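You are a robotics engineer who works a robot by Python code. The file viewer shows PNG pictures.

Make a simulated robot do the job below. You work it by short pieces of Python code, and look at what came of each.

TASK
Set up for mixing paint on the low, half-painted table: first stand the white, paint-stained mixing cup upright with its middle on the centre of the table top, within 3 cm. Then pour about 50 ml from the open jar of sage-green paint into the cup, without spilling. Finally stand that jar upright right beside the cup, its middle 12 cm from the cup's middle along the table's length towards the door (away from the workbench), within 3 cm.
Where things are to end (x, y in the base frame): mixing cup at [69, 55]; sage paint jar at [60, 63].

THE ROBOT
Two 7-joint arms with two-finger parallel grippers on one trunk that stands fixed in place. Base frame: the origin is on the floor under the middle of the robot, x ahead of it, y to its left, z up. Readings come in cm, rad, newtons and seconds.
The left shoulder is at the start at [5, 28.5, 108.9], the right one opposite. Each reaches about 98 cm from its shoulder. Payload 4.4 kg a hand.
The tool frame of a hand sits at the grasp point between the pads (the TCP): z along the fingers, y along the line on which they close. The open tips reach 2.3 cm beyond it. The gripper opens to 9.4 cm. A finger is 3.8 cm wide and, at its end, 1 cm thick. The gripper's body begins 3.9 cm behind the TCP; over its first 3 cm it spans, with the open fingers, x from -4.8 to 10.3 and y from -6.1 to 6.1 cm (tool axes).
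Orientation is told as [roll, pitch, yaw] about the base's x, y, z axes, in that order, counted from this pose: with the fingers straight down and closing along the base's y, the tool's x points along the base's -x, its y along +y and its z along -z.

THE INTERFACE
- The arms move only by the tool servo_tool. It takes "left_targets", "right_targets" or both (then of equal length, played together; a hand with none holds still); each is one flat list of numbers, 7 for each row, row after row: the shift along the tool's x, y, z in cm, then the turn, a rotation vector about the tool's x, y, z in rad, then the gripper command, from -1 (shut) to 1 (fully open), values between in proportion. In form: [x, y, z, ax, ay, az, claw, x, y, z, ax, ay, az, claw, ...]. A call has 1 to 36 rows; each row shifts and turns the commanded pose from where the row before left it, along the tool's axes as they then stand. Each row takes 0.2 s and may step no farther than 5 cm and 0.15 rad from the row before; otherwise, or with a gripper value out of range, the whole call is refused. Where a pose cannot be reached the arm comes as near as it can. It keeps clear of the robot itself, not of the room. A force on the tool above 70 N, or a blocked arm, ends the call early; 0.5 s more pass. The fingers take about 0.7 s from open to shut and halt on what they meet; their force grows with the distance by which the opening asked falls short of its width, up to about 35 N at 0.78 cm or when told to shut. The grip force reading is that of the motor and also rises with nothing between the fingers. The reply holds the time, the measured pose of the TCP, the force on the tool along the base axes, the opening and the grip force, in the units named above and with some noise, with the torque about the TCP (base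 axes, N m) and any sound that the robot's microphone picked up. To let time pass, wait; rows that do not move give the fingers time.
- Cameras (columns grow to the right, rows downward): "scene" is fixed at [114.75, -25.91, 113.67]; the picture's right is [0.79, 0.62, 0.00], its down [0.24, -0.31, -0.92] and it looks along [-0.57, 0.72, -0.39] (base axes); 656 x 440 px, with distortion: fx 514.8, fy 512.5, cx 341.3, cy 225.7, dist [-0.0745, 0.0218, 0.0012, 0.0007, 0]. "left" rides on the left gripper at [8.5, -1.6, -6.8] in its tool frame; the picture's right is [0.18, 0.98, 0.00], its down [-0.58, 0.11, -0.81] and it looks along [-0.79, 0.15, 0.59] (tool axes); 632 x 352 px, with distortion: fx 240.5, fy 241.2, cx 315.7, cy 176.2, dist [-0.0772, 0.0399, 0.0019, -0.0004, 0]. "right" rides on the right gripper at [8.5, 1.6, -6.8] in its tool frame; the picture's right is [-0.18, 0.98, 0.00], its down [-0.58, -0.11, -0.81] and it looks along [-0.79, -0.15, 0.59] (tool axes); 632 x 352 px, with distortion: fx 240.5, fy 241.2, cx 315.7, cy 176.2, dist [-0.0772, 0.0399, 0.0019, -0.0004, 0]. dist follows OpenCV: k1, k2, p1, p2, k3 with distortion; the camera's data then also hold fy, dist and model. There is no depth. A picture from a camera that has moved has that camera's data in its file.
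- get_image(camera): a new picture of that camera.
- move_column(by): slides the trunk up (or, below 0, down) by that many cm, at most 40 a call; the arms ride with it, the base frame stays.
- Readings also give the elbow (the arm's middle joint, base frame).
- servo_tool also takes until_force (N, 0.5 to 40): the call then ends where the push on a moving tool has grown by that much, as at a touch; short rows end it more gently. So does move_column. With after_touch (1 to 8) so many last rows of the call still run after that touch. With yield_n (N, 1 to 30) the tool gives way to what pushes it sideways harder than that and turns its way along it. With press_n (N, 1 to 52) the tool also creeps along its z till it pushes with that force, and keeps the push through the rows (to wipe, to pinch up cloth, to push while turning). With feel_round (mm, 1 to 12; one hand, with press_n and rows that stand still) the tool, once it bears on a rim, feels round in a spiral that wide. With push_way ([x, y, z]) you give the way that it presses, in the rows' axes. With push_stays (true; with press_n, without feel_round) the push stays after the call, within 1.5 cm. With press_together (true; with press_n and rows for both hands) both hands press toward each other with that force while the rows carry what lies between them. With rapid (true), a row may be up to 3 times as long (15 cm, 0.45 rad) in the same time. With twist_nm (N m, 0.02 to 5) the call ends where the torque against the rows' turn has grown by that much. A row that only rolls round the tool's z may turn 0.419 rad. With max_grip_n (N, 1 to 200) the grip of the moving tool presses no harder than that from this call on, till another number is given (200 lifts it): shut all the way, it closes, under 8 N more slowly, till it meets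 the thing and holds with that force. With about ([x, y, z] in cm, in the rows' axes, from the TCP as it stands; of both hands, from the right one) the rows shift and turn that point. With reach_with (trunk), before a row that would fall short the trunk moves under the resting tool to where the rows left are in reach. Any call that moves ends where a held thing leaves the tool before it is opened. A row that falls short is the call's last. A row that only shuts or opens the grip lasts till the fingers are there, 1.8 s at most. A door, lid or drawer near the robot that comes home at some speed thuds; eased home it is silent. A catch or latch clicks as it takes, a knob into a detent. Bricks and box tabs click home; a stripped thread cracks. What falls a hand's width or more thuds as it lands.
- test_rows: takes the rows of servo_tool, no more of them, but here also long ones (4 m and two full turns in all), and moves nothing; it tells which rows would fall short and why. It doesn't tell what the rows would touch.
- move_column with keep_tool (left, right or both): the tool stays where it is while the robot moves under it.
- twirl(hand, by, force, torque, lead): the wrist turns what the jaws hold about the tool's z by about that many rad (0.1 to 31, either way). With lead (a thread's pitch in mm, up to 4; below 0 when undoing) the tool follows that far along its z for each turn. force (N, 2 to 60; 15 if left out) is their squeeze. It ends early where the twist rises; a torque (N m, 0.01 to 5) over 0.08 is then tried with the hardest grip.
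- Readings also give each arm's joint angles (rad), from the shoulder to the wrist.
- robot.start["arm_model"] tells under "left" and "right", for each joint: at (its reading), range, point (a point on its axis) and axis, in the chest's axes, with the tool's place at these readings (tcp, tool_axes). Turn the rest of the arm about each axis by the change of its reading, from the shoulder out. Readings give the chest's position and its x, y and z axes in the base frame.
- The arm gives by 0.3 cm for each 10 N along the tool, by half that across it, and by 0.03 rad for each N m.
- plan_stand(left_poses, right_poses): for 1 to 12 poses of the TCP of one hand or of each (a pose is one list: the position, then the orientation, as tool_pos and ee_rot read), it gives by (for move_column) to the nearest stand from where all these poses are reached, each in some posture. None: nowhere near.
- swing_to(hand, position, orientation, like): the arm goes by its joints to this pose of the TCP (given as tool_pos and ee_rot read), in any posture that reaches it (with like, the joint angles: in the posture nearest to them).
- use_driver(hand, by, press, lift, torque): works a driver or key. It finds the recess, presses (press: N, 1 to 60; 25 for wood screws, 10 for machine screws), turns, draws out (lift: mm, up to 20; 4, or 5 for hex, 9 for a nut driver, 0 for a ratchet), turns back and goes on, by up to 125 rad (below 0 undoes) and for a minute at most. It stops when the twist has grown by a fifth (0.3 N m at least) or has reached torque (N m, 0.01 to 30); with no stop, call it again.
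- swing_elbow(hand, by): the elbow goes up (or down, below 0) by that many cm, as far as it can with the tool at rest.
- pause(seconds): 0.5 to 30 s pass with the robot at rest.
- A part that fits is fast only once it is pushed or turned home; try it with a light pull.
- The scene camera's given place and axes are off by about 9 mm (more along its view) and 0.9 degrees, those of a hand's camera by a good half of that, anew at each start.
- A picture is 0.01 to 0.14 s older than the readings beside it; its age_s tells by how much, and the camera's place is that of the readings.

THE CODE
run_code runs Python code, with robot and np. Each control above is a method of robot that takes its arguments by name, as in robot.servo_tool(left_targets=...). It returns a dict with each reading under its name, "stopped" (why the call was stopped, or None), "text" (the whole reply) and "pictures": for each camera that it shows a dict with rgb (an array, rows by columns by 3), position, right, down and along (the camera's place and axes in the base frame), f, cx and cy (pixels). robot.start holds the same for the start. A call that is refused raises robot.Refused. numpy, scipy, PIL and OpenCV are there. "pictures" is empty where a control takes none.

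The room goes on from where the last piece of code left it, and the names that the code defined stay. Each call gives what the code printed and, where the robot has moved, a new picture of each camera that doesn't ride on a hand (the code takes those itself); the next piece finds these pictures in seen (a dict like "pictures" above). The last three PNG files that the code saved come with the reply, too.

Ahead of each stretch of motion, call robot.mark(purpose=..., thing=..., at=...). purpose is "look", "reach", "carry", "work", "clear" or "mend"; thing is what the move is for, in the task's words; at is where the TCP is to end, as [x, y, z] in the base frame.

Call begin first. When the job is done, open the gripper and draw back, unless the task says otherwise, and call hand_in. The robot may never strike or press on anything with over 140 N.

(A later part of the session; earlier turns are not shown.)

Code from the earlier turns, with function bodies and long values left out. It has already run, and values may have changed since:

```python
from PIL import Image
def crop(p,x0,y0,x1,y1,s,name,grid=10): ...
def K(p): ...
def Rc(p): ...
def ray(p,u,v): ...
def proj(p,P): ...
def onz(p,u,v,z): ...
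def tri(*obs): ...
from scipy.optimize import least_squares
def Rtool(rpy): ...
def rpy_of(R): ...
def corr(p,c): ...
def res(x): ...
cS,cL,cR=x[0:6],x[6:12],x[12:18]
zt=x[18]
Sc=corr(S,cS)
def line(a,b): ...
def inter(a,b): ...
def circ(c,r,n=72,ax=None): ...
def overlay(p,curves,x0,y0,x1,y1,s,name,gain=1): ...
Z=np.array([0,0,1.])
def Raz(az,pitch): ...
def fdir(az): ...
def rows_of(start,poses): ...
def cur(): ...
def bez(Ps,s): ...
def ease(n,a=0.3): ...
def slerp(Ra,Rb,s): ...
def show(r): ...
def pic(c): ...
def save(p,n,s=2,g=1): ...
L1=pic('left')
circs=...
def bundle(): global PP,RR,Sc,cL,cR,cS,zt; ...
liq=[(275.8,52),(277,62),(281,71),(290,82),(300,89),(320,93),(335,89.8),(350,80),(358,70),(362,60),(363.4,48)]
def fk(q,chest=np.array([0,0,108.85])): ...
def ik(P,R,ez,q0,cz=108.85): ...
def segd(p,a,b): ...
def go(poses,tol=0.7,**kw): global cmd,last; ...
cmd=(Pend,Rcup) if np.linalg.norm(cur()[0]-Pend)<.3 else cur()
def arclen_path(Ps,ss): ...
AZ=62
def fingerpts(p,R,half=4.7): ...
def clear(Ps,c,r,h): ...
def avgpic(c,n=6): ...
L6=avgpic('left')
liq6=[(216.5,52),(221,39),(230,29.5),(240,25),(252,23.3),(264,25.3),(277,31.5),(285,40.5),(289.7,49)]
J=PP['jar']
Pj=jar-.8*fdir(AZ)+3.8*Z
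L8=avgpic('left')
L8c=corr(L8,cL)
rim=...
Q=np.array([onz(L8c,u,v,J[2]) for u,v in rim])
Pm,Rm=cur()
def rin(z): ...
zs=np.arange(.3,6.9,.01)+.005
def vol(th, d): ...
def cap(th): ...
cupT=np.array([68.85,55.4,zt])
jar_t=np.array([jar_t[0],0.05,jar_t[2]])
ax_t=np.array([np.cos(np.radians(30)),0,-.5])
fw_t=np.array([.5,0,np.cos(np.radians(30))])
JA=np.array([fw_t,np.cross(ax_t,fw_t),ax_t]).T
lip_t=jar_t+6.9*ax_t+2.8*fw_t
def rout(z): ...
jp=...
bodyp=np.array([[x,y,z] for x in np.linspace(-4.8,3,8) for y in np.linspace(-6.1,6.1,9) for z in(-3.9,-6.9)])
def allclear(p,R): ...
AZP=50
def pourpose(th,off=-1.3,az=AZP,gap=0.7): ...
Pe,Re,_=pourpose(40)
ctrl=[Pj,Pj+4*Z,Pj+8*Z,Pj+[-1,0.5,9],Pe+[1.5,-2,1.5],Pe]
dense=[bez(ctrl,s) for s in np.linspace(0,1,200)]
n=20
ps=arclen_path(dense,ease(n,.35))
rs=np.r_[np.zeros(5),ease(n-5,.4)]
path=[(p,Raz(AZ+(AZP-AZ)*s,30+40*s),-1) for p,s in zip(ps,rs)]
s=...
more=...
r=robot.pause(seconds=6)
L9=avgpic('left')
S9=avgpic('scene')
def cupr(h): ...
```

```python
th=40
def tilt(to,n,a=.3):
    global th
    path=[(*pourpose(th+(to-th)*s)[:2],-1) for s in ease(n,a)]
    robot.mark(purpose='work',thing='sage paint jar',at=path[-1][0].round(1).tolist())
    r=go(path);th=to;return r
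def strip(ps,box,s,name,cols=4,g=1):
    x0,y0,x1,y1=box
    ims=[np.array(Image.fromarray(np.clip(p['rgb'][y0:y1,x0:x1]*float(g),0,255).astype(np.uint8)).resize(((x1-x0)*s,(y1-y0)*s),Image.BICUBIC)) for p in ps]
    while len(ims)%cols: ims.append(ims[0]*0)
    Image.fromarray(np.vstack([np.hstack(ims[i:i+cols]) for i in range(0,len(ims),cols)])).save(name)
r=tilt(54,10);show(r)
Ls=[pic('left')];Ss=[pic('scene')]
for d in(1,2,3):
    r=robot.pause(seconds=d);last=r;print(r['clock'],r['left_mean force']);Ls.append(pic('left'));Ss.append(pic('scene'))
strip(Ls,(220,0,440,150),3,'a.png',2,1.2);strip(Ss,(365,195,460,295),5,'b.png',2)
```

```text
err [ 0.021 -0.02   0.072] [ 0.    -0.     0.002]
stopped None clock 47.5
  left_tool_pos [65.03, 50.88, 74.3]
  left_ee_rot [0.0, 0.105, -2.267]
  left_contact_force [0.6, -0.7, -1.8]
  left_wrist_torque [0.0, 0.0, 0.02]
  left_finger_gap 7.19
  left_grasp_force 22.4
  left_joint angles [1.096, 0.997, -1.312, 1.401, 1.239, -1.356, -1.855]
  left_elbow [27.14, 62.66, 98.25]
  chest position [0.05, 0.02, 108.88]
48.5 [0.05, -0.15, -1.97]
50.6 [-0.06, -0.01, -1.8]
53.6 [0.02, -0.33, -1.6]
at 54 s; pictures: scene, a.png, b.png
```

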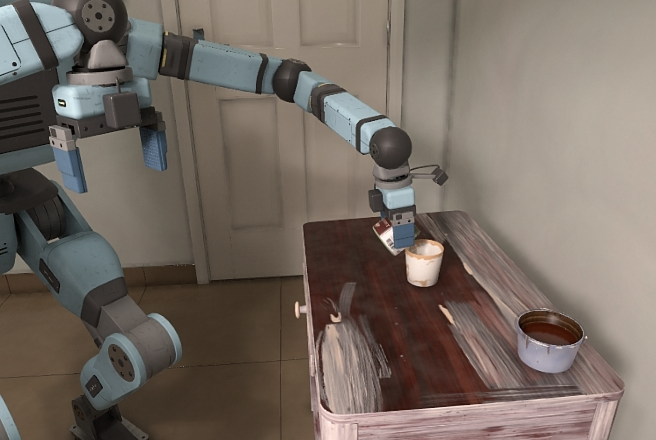

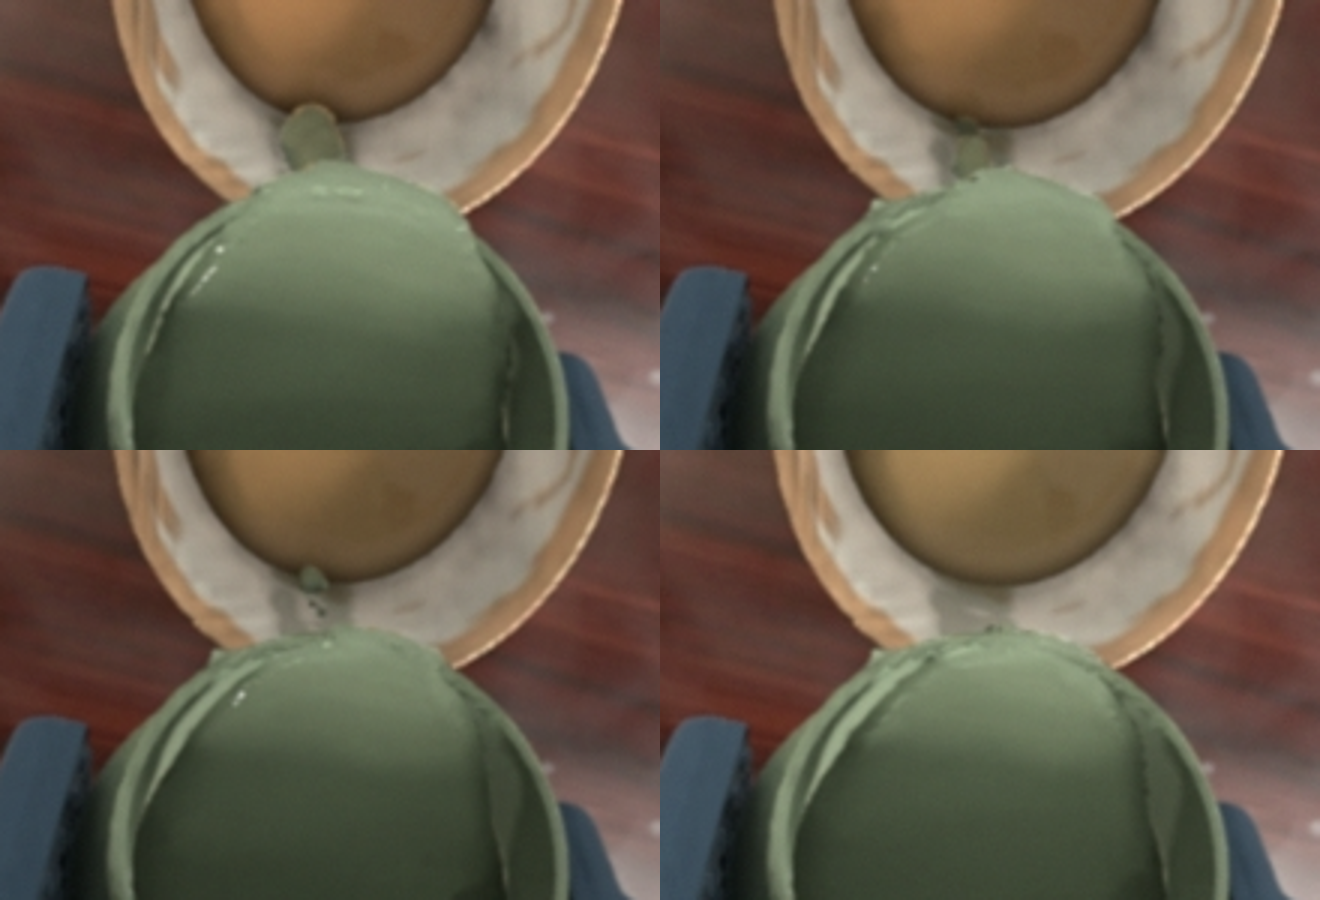

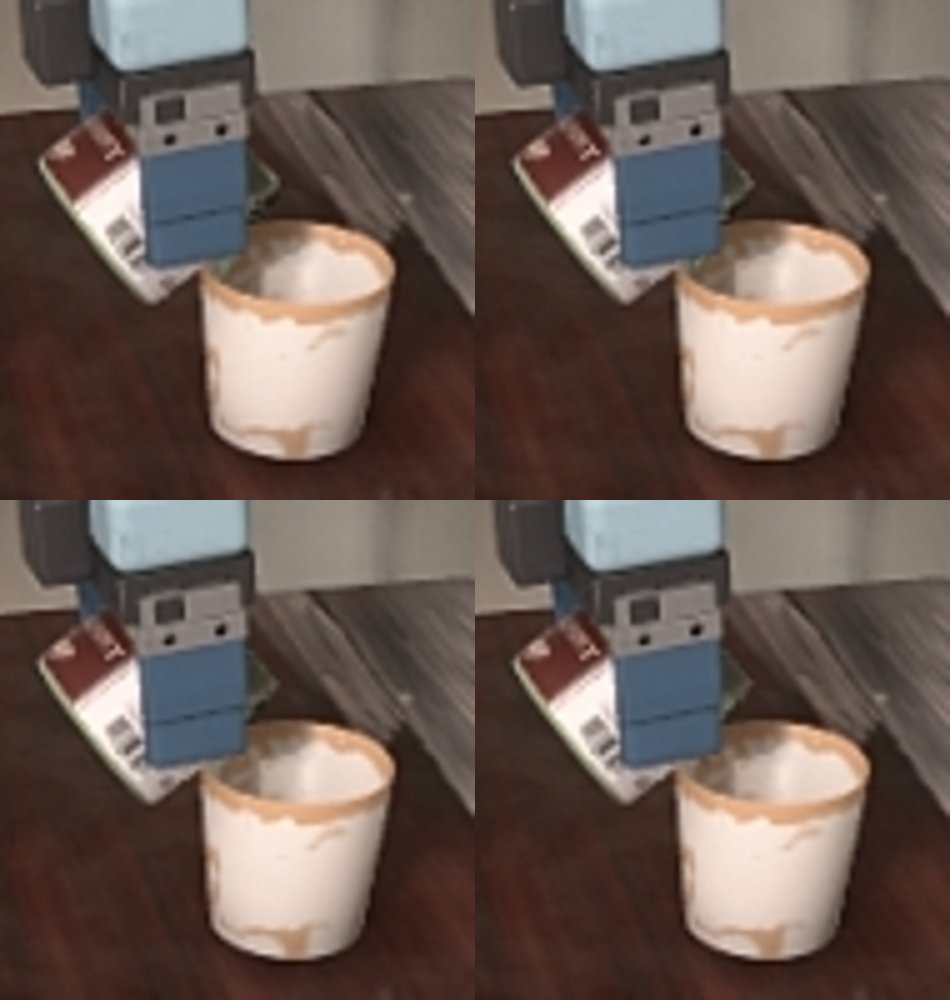

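```python
L10=avgpic('left');S10=avgpic('scene')
strip([S9,Ss[0],Ss[1],S10],(370,215,450,305),6,'b.png',2,1.5)
from scipy.ndimage import map_coordinates
def radial(p,h,azs,rs):
    pc=corr(p,cL);out=[]
    for a in azs:
        uv=proj(pc,cupT+h*Z+np.outer(rs,fdir(a)))
        out.append(np.stack([map_coordinates(p['rgb'][...,c].astype(float),[uv[:,1],uv[:,0]],order=1,cval=0) for c in range(3)],-1))
    return np.array(out)
crop(L10,250,0,440,90,7,'a.png');crop(L9,250,0,440,90,7,'c.png')
```

```text
at 56 s; pictures: b.png, a.png, c.png
```

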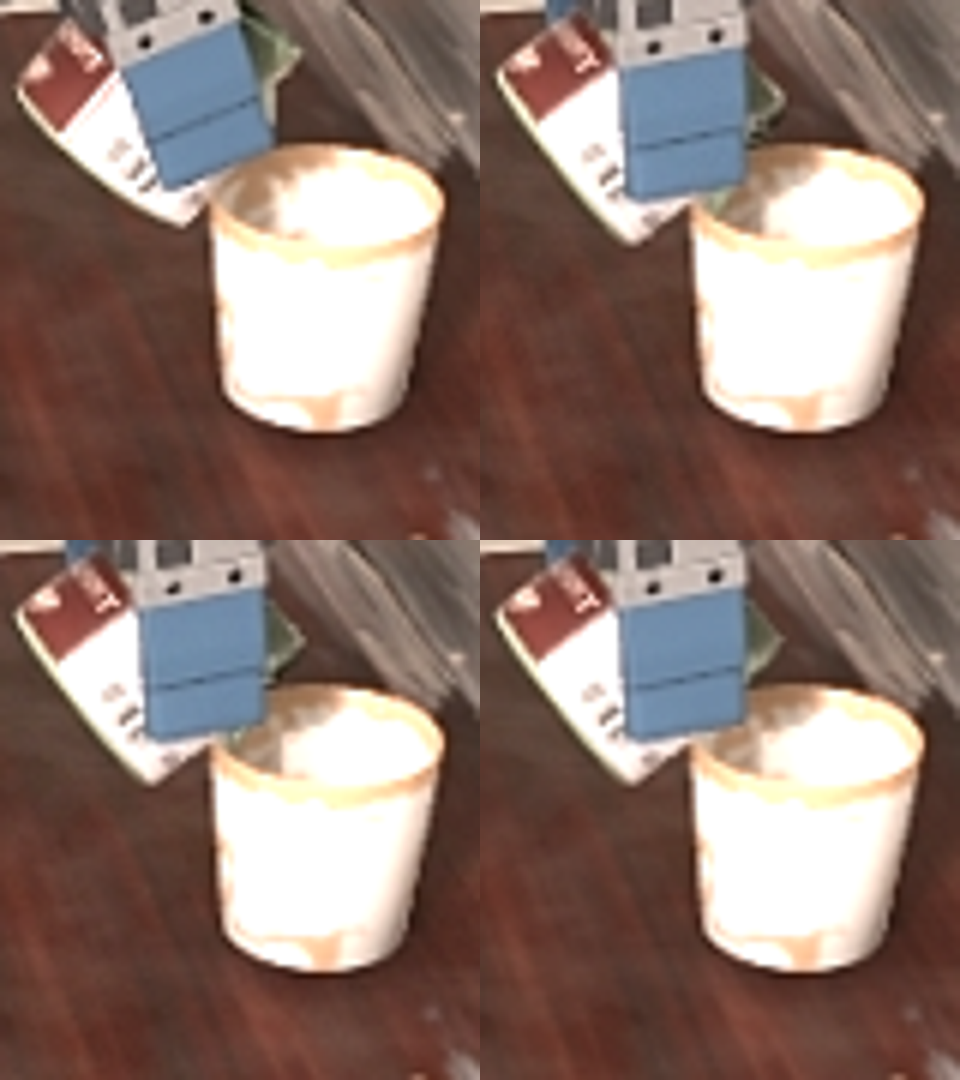

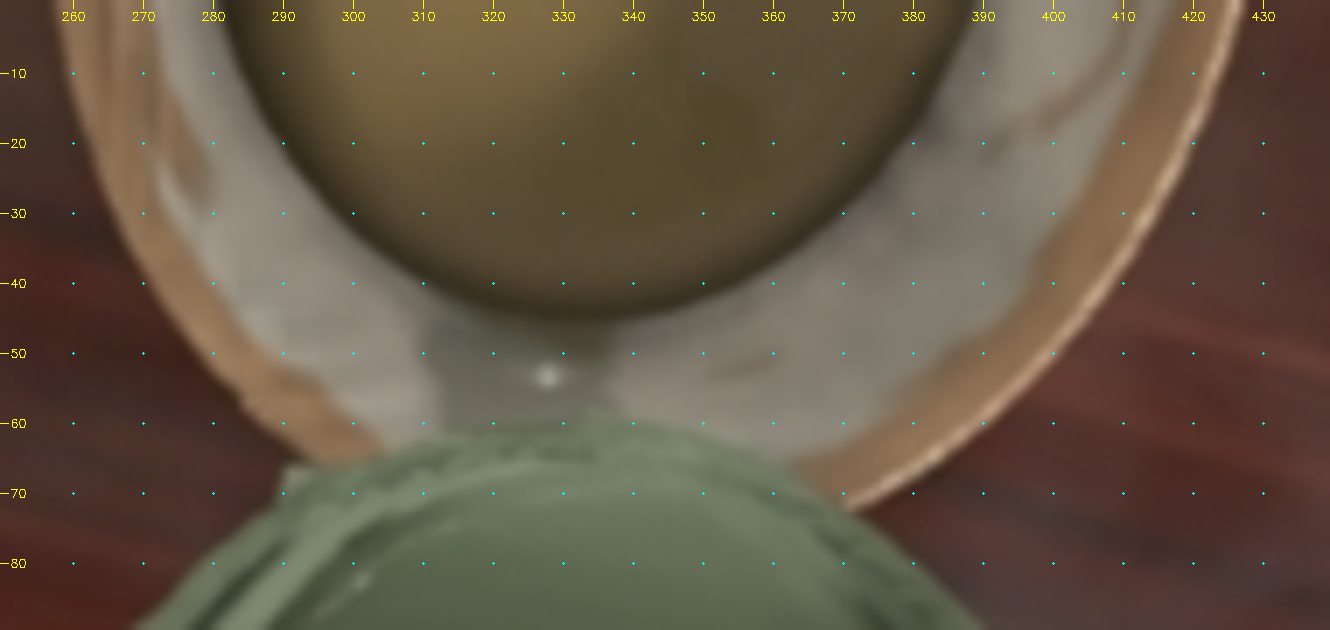

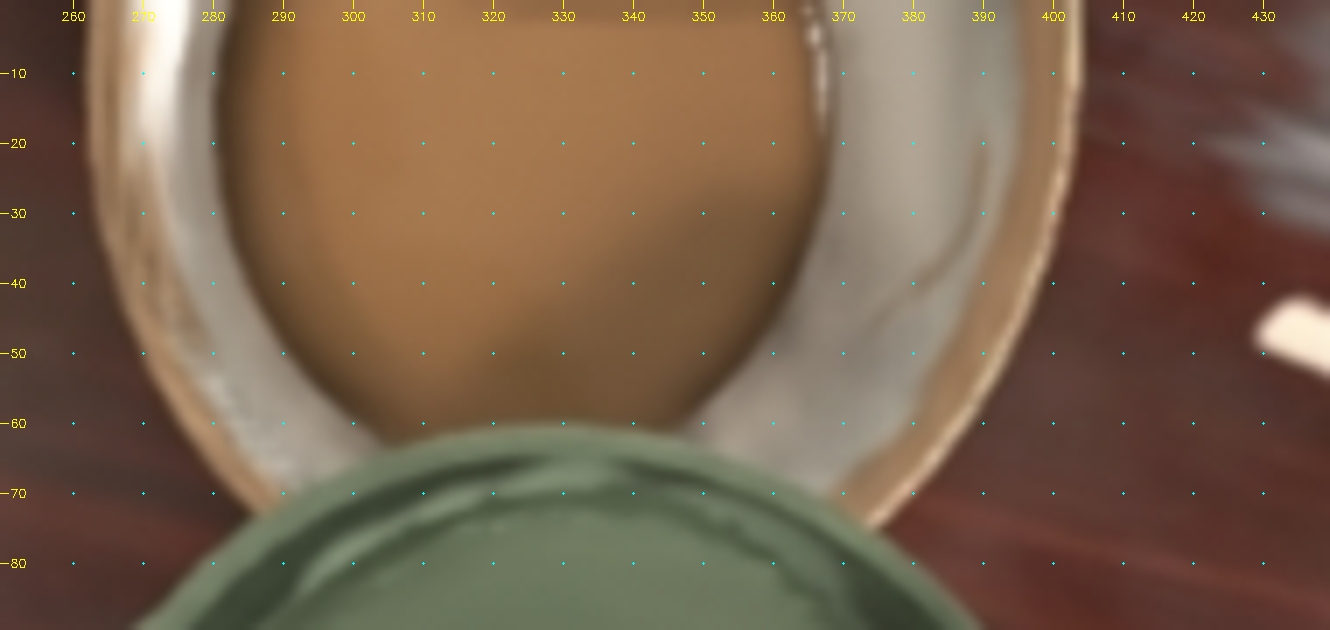

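```python
def level(p,rimpts,liqpts):
    pc=corr(p,cL)
    Q=np.array([onz(pc,u,v,zt+7.43) for u,v in rimpts])
    s=least_squares(lambda x:np.linalg.norm(Q[:,:2]-x[:2],axis=1)-x[2],[*cupT[:2],3.86])
    out=[]
    s2=least_squares(lambda x:np.linalg.norm(Q[:,:2]-x[:2],axis=1)-3.85,cupT[:2])
    for c in(s.x[:2],s2.x):
        t=least_squares(lambda h:np.array([np.linalg.norm(onz(pc,u,v,zt+h[0])[:2]-c) for u,v in liqpts])-cupr(h[0]),[3.])
        out.append((t.x[0].round(2),t.fun.std().round(3)))
    t=least_squares(lambda h:np.array([np.linalg.norm(onz(pc,u,v,zt+h[0])[:2]-s.x[:2]) for u,v in liqpts])-h[1],[3.,3.3])
    print('rim',s.x,s.fun.std().round(3),'levels',np.array(out).ravel(),'free',t.x)
def cupvol(h0,h1): hs=np.linspace(h0,h1,50);return np.mean(np.pi*cupr(hs)**2)*(h1-h0)
level(L1,circs['cup'][0][1],liq)
level(L6,circs['cup2'][0][1],liq6)
level(L9,[(261.7,10),(263.3,30),(269,50),(278,64.5),(285,72.5),(375,75),(387,62),(395,48),(401.3,30),(404.2,10)],[(280.3,10),(282,30),(290,48),(300,59),(350,57.5),(360,45.5),(366.5,30),(368.3,15)])
level(L10,[(257.7,3),(262,20),(270,39.5),(280,53.5),(292,64.5),(372,72.3),(390,61),(400,51),(410,38.5),(420,20.5),(426.5,3)],[(281,3),(290,22),(300,34),(310,41),(340,45),(350,42.5),(360,37.7),(370,30.3),(380,18),(387.3,3)])
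for h in(3.3,3.5,3.7,3.9,4.0,4.1):print(h,cupvol(2.5,h))
```

```text
rim [60.841 39.314  3.864] 0.03 levels [2.53  0.027 2.54  0.026] free [2.518 3.212]
rim [68.971 55.45   3.914] 0.017 levels [2.48  0.037 2.55  0.036] free [2.482 3.193]
rim [68.948 55.458  3.874] 0.011 levels [2.41  0.018 2.36  0.023] free [2.478 3.177]
rim [69.076 55.352  3.871] 0.01 levels [3.5   0.034 3.45  0.029] free [3.306 3.374]
3.3 26.46493267355141
3.5 33.31164574588768
3.7 40.25183028539699
3.9 47.28612604487616
4.0 50.83876555485345
4.1 54.41517277712203
at 56 s; pictures: none, as the robot has not moved
```

```python
OFF=0.2
n=9
so=np.r_[ease(6,.5),np.ones(3)];st=np.r_[np.zeros(4),ease(5,.4)]
path=[(*pourpose(54+4.5*b,off=-1.3+(OFF+1.3)*a)[:2],-1) for a,b in zip(so,st)]
robot.mark(purpose='work',thing='sage paint jar',at=path[-1][0].round(1).tolist())
r=go(path);th=58.5;show(r)
Ls=[pic('left')];Ss=[pic('scene')]
for d in(1,2,4):
    r=robot.pause(seconds=d);last=r;print(r['clock'],r['left_mean force']);Ls.append(pic('left'));Ss.append(pic('scene'))
L11=avgpic('left')
strip(Ls,(220,0,440,150),3,'a.png',2,1.2);strip(Ss,(365,195,460,295),5,'b.png',2);crop(L11,250,0,440,90,7,'c.png')
```

```text
err [ 0.176 -0.002 -0.037] [0.004 0.003 0.002]
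stopped None clock 58.4
  left_tool_pos [66.21, 52.12, 75.07]
  left_ee_rot [-0.005, 0.027, -2.267]
  left_contact_force [-0.7, -0.8, -0.5]
  left_wrist_torque [-0.02, 0.0, 0.0]
  left_finger_gap 7.19
  left_grasp_force 22.5
  left_joint angles [1.112, 0.977, -1.286, 1.314, 1.323, -1.401, -1.943]
  left_elbow [27.68, 62.25, 98.57]
  chest position [0.06, 0.02, 108.88]
59.5 [0.06, -0.03, -1.77]
61.5 [-0.01, 0.25, -1.49]
65.6 [0.05, -0.02, -1.53]
at 66 s; pictures: scene, a.png, b.png, c.png
```

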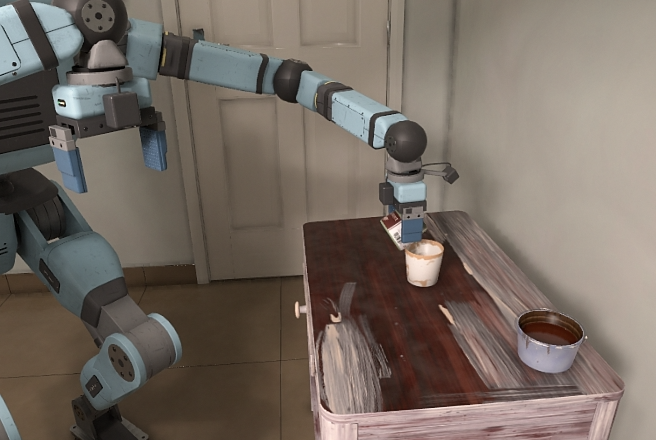

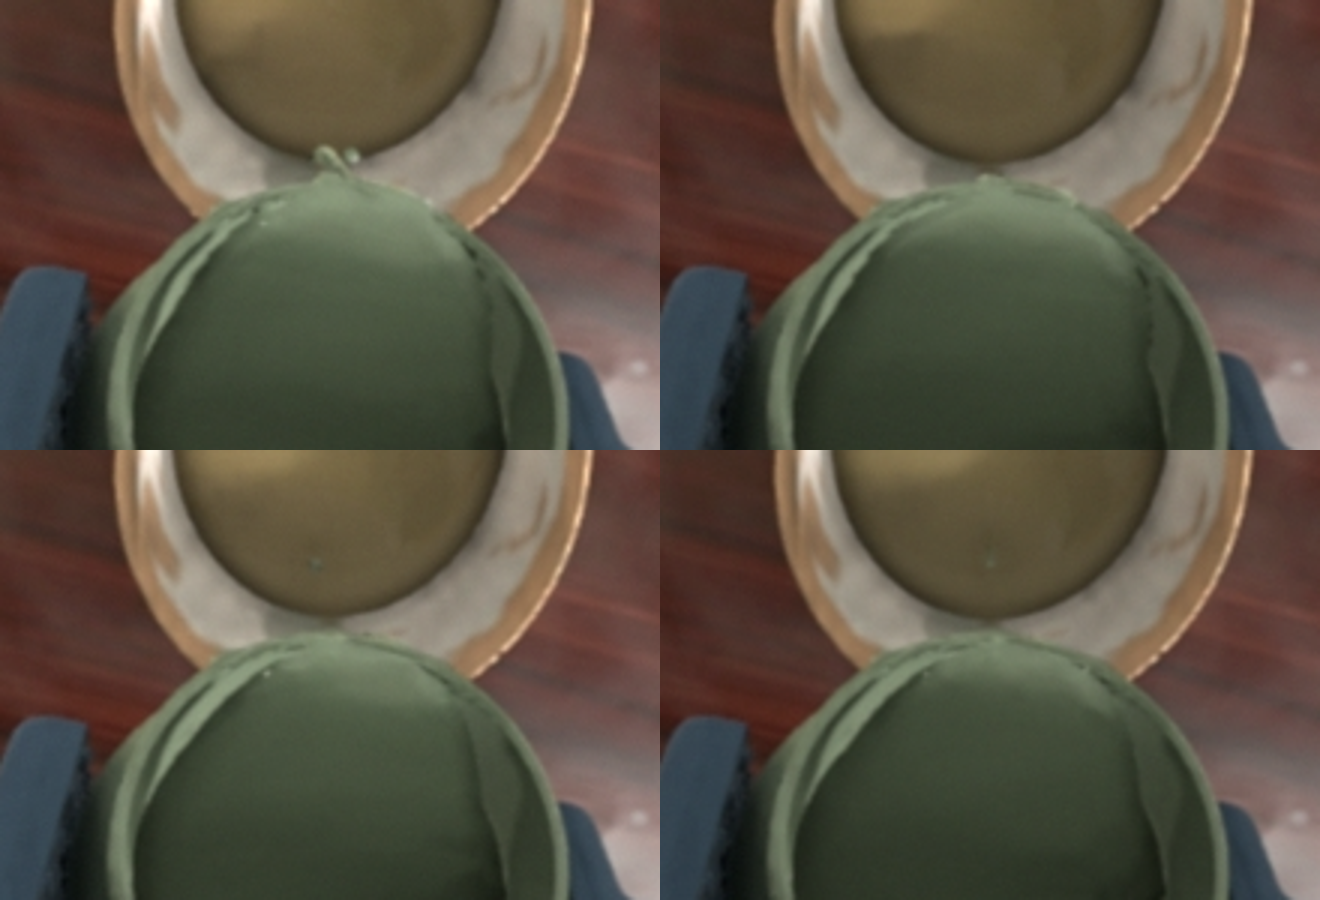

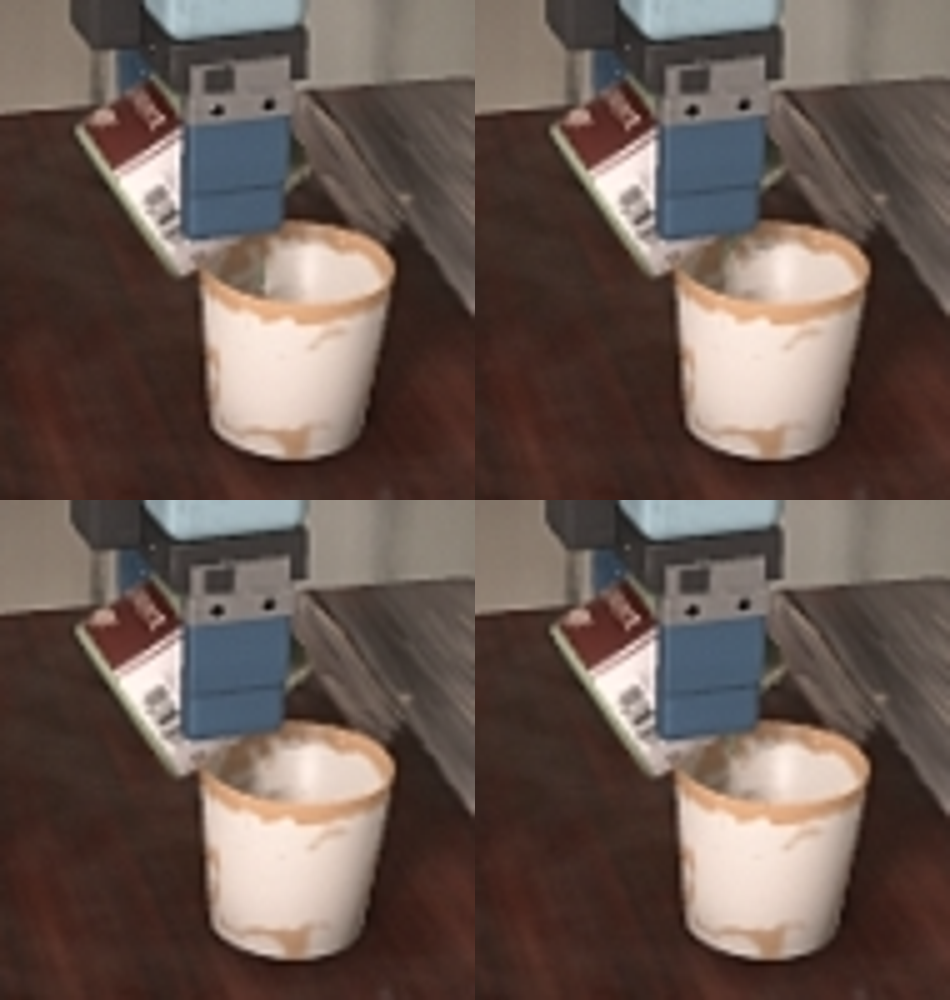

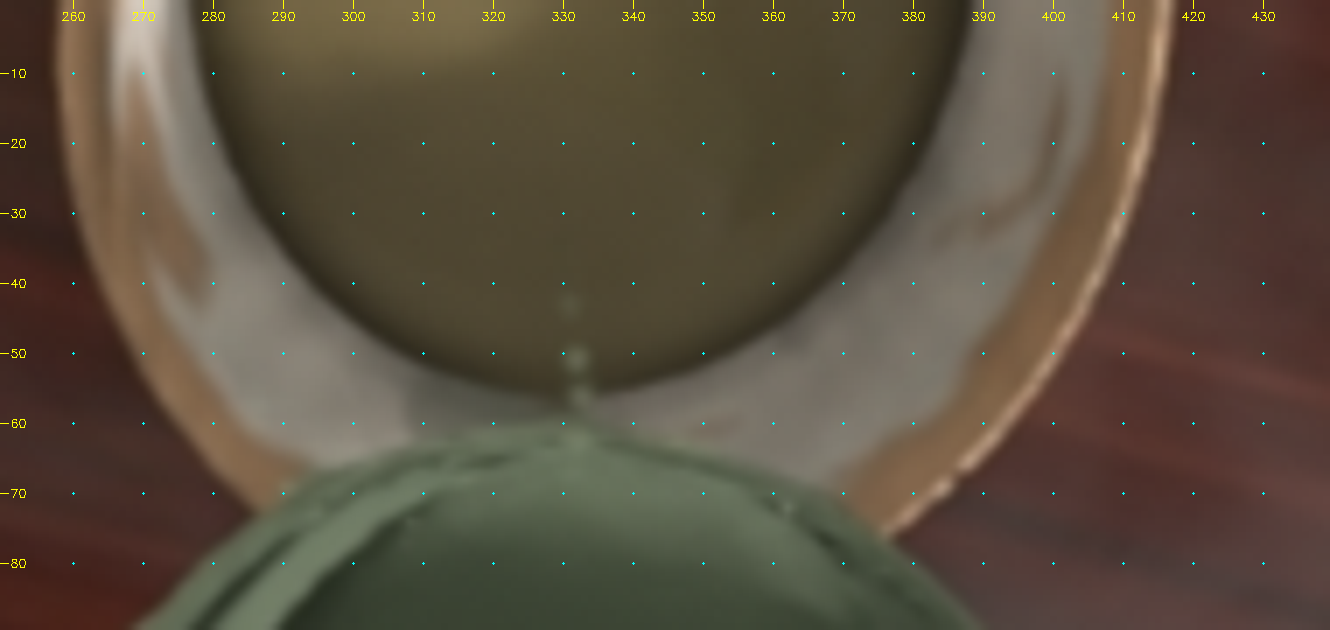

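```python
level(L11,[(257.3,5),(260,30),(267.5,50),(276,63),(285,72.5),(377,76.5),(390,65.5),(400,52.3),(410,33.5),(415,17),(417,3)],[(277,3),(281,20),(290,36.5),(300,46.5),(310,52.5),(340,55.7),(350,52.3),(360,46.3),(370,37.5),(380,23.5),(387.5,3)])
r=robot.pause(seconds=5);last=r;print(r['left_mean force'])
```

```text
rim [68.912 55.463  3.853] 0.007 levels [3.86  0.039 3.86  0.038] free [4.004 3.299]
[-0.04, -0.03, -1.53]
at 73 s; pictures: scene
```

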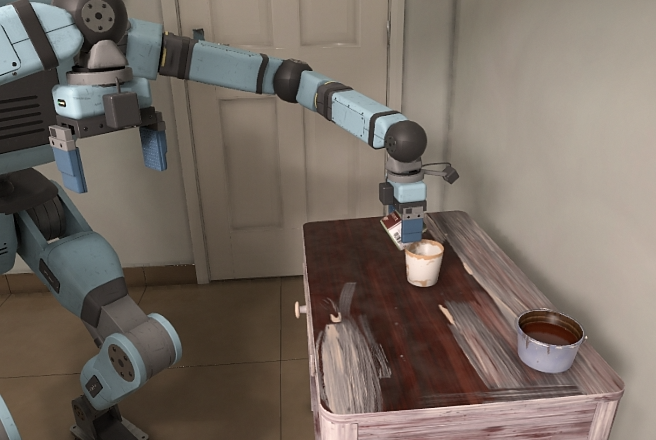

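```python
path=[(*pourpose(58.5+(34-58.5)*s,off=OFF+(-0.5-OFF)*s,gap=.7+.1*s)[:2],-1) for s in ease(8,.35)]
for p,R,g in path:print(p,round(allclear(p,R),2))
robot.mark(purpose='work',thing='sage paint jar',at=path[-1][0].round(1).tolist())
r=go(path);th=34;show(r)
r=robot.pause(seconds=1.5);last=r
L12=avgpic('left',4);S12=avgpic('scene',4)
save(L12,'a.png',2,1.2);crop(L12,250,0,440,90,7,'c.png');crop(S12,360,170,470,305,7,'b.png')
```

```text
[65.997 52.077 75.138] 0.71
[65.901 51.963 75.235] 0.73
[65.787 51.827 75.39 ] 0.74
[65.686 51.708 75.596] 0.75
[65.601 51.606 75.801] 0.77
[65.532 51.524 75.85 ] 0.8
[65.49  51.474 75.78 ] 0.8
[65.477 51.458 75.768] 0.82
err [ 0.043 -0.038  0.012] [-0.001  0.002  0.001]
stopped None clock 75.4
  left_tool_pos [65.52, 51.42, 75.78]
  left_ee_rot [-0.001, 0.452, -2.268]
  left_contact_force [-0.1, -0.2, -1.2]
  left_wrist_torque [0.02, -0.03, -0.01]
  left_finger_gap 7.19
  left_grasp_force 21.8
  left_joint angles [1.101, 1.031, -1.36, 1.548, 0.874, -1.312, -1.648]
  left_elbow [25.95, 63.51, 98.82]
  chest position [0.04, 0.02, 108.88]
at 77 s; pictures: scene, a.png, c.png, b.png
```

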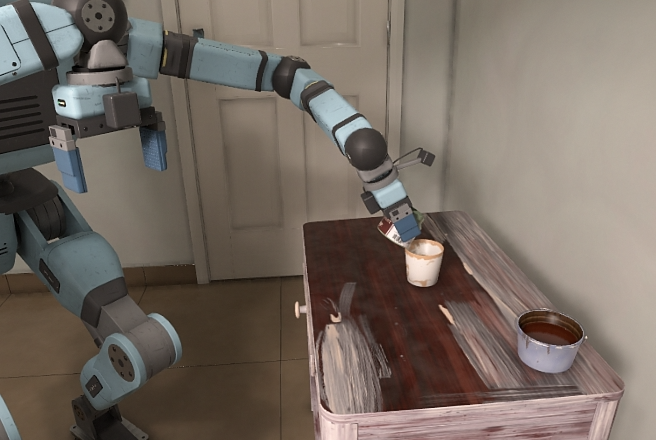

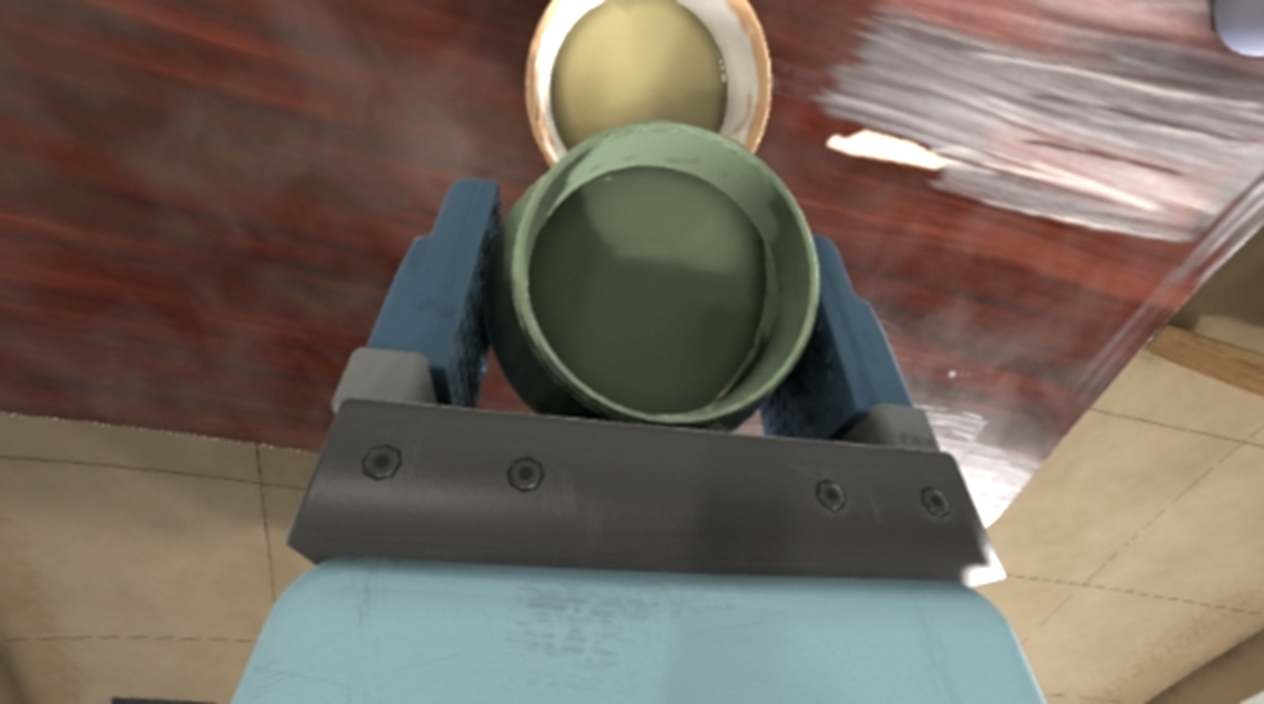

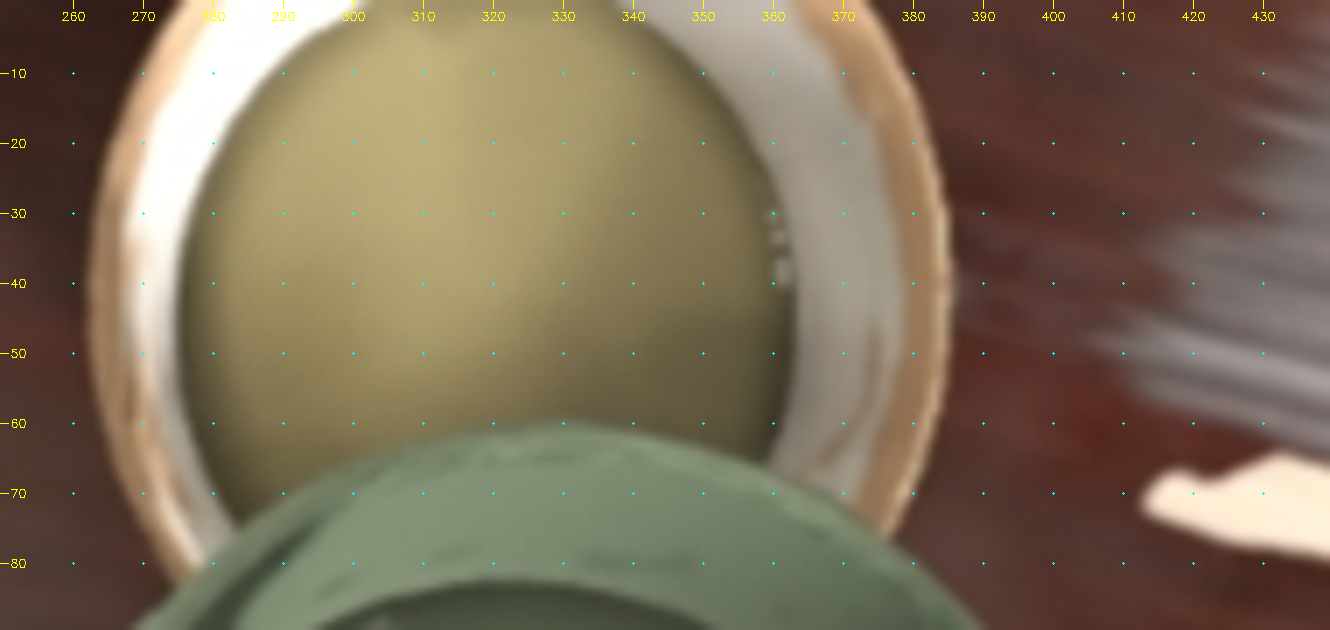

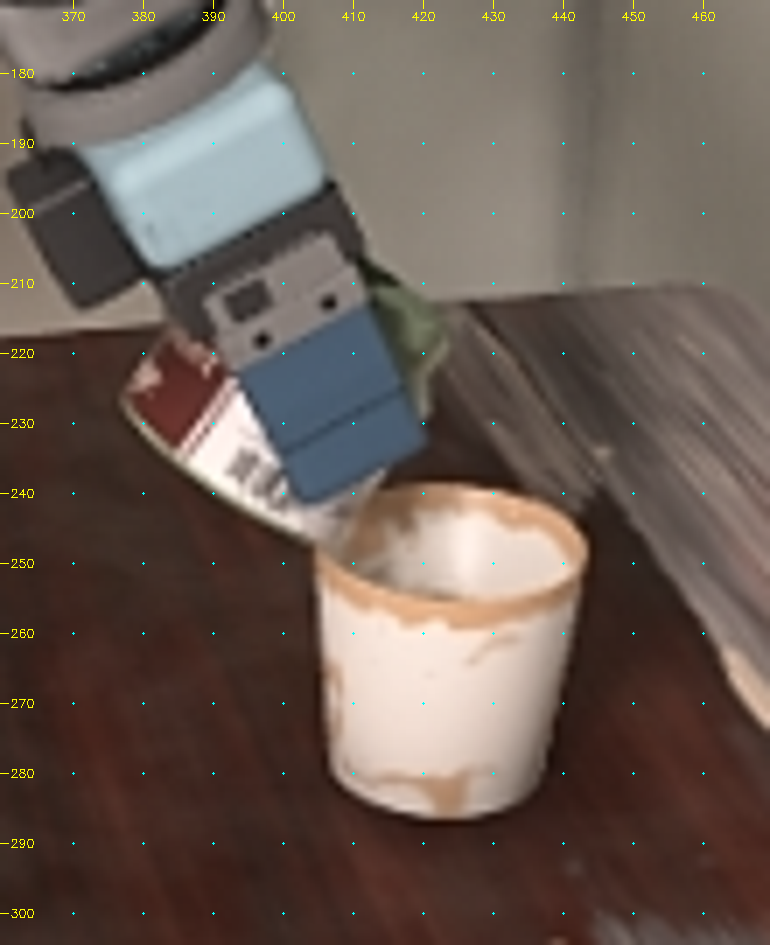

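```python
rp=[(274.5,2),(266,19),(261.7,40),(264,61),(272,79),(378,75),(383.5,59),(385.7,40),(383,19),(376,2)]
lp=[(300,2),(290,8.7),(280,22),(274.8,44),(277,61),(281.5,71.5),(360.5,63),(363.3,45),(360,25),(350,9),(340,2)]
level(L12,rp,lp)
AZF=44;Rf=Raz(AZF,30);jarT=np.array([60.15,63.55,zt])
Pf=jarT-Rf@jar_t;Pf[2]=65.7;print(Pf)
P0=cmd[0]
ctrl=[P0,P0+[-3,1,0.5],[59.5,58,77],Pf+9*Z,Pf+4*Z,Pf]
dense=[bez(ctrl,s) for s in np.linspace(0,1,200)]
n=19;ps=arclen_path(dense,ease(n,.42))
rs=np.r_[ease(n-6,.35),np.ones(6)]
path=[(p,Raz(AZP+(AZF-AZP)*s,64-34*s),-1) for p,s in zip(ps,rs)]
cl=[round(allclear(p,R),2) for p,R,g in path];print(np.array(cl),np.array([(jp@R.T+p)[:,2].min()-zt for p,R,g in path]))
pc=corr(L12,cL);Q=np.array([onz(pc,u,v,zt+7.43) for u,v in rp])
c=least_squares(lambda x:np.linalg.norm(Q[:,:2]-x[:2],axis=1)-x[2],[*cupT[:2],3.86]).x[:2]
h=least_squares(lambda h:np.array([np.linalg.norm(onz(pc,u,v,zt+h[0])[:2]-c) for u,v in lp])-cupr(h[0]),[3.]).x[0]
print('ml',cupvol(2.41,h))
if 44<cupvol(2.41,h) and min(cl)>.7:
    robot.mark(purpose='carry',thing='sage paint jar',at=Pf.round(1).tolist())
    r=go(path);show(r)
    r=robot.pause(seconds=.5);last=r;print(r['left_mean force'])
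    L13=pic('left');save(L13,'a.png',2,1.2)
```

```text
rim [69.049 55.307  3.913] 0.023 levels [4.    0.025 3.95  0.038] free [4.051 3.359]
[59.581 63.07  65.7  ]
[0.86 0.98 1.17 1.39 1.62 1.81 1.97 2.07 2.17 2.36 2.16 2.5  2.87 3.1  3.21 3.25 3.11 2.97 2.92] [8.308 8.428 8.617 8.844 9.06  9.204 9.228 9.086 8.745 8.161 7.295 6.155 4.839 3.516 2.333 1.355 0.628 0.18  0.029]
ml 53.76872497314727
err [ 0.049 -0.05   0.07 ] [-0.003  0.     0.   ]
stopped None clock 81.2
  left_tool_pos [59.63, 63.02, 65.77]
  left_ee_rot [0.004, 1.045, -2.37]
  left_contact_force [0.1, -1.0, 0.0]
  left_wrist_torque [0.06, -0.05, -0.01]
  left_finger_gap 7.19
  left_grasp_force 22.6
  left_joint angles [0.869, 1.155, -1.525, 1.532, 0.005, -1.021, -1.147]
  left_elbow [19.63, 66.06, 96.87]
  chest position [0.07, 0.08, 108.93]
[-0.17, -0.47, -0.01]
at 82 s; pictures: scene, a.png
```

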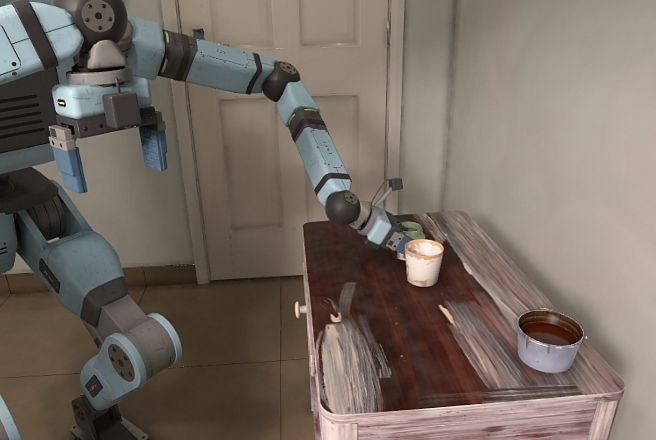

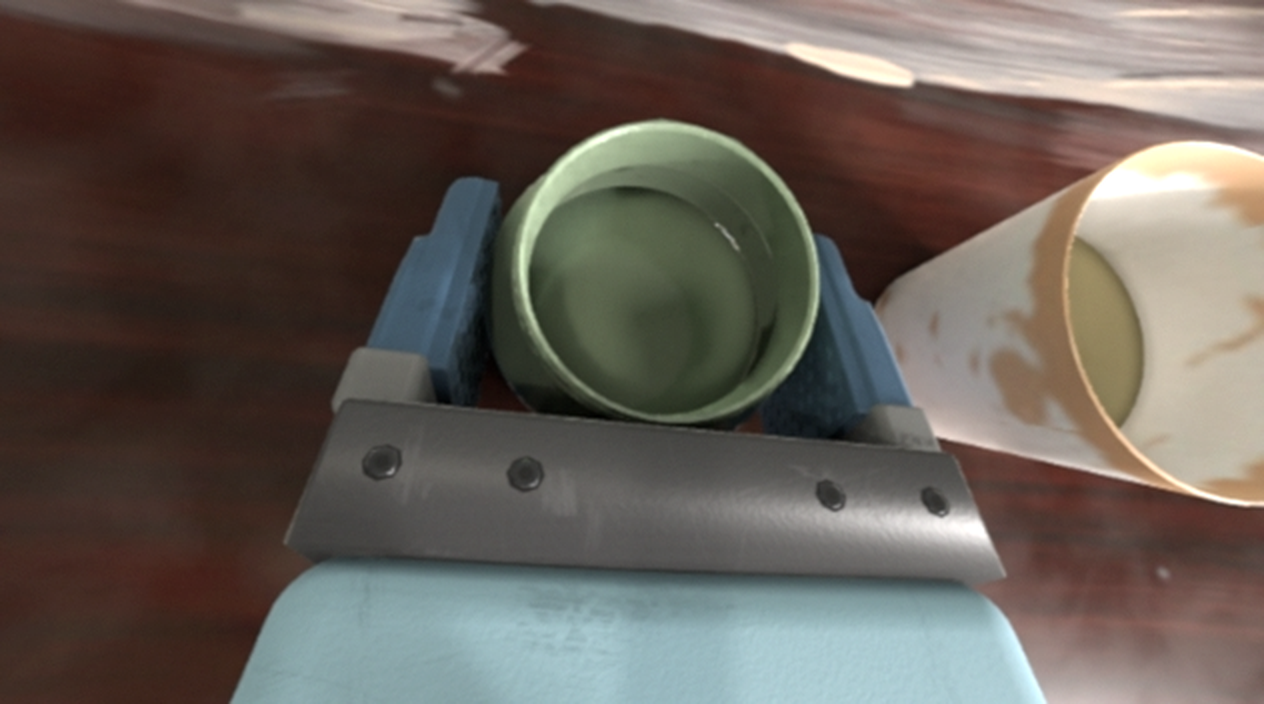

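```python
Pr=Pf-7*fdir(AZF)+17*Z
robot.mark(purpose='clear',thing='sage paint jar',at=Pr.round(1).tolist())
r=go([(Pf,Rf,1)]);print(r['left_finger_gap'],r['left_contact_force'])
assert r['left_finger_gap']>9.2
r=go([(bez([Pf,Pf-4*fdir(AZF)+5*Z,Pr],s),Rf,1) for s in ease(10,.4)]);show(r)
L14=avgpic('left',4);S14=avgpic('scene',4)
cv=[circ(cupT+7.43*Z,3.86),circ(jarT+6.9*Z,2.88)]
overlay(corr(L14,cL),cv,0,0,632,352,2,'a.png',1.3);overlay(Sc,cv,350,200,470,320,7,'b.png',1.3)
b=dict(L14);b['rgb']=np.clip(L14['rgb']*1.3,0,255).astype(np.uint8);crop(b,250,50,520,220,5,'c.png',0)
```

```text
err [ 0.039 -0.05   0.04 ] [-0.003 -0.     0.   ]
9.42 [-0.3, -0.3, 1.4]
err [-0.045  0.093 -0.08 ] [-0.003 -0.    -0.001]
stopped None clock 84.7
  left_tool_pos [54.5, 58.3, 82.62]
  left_ee_rot [0.005, 1.045, -2.37]
  left_contact_force [-0.3, -0.5, 0.0]
  left_wrist_torque [0.03, 0.0, 0.01]
  left_finger_gap 9.42
  left_grasp_force 0.0
  left_joint angles [0.986, 1.391, -1.4, 1.997, 0.199, -1.272, -1.361]
  left_elbow [13.15, 69.47, 104.07]
  chest position [0.08, 0.08, 108.93]
at 85 s; pictures: scene, a.png, b.png, c.png
```

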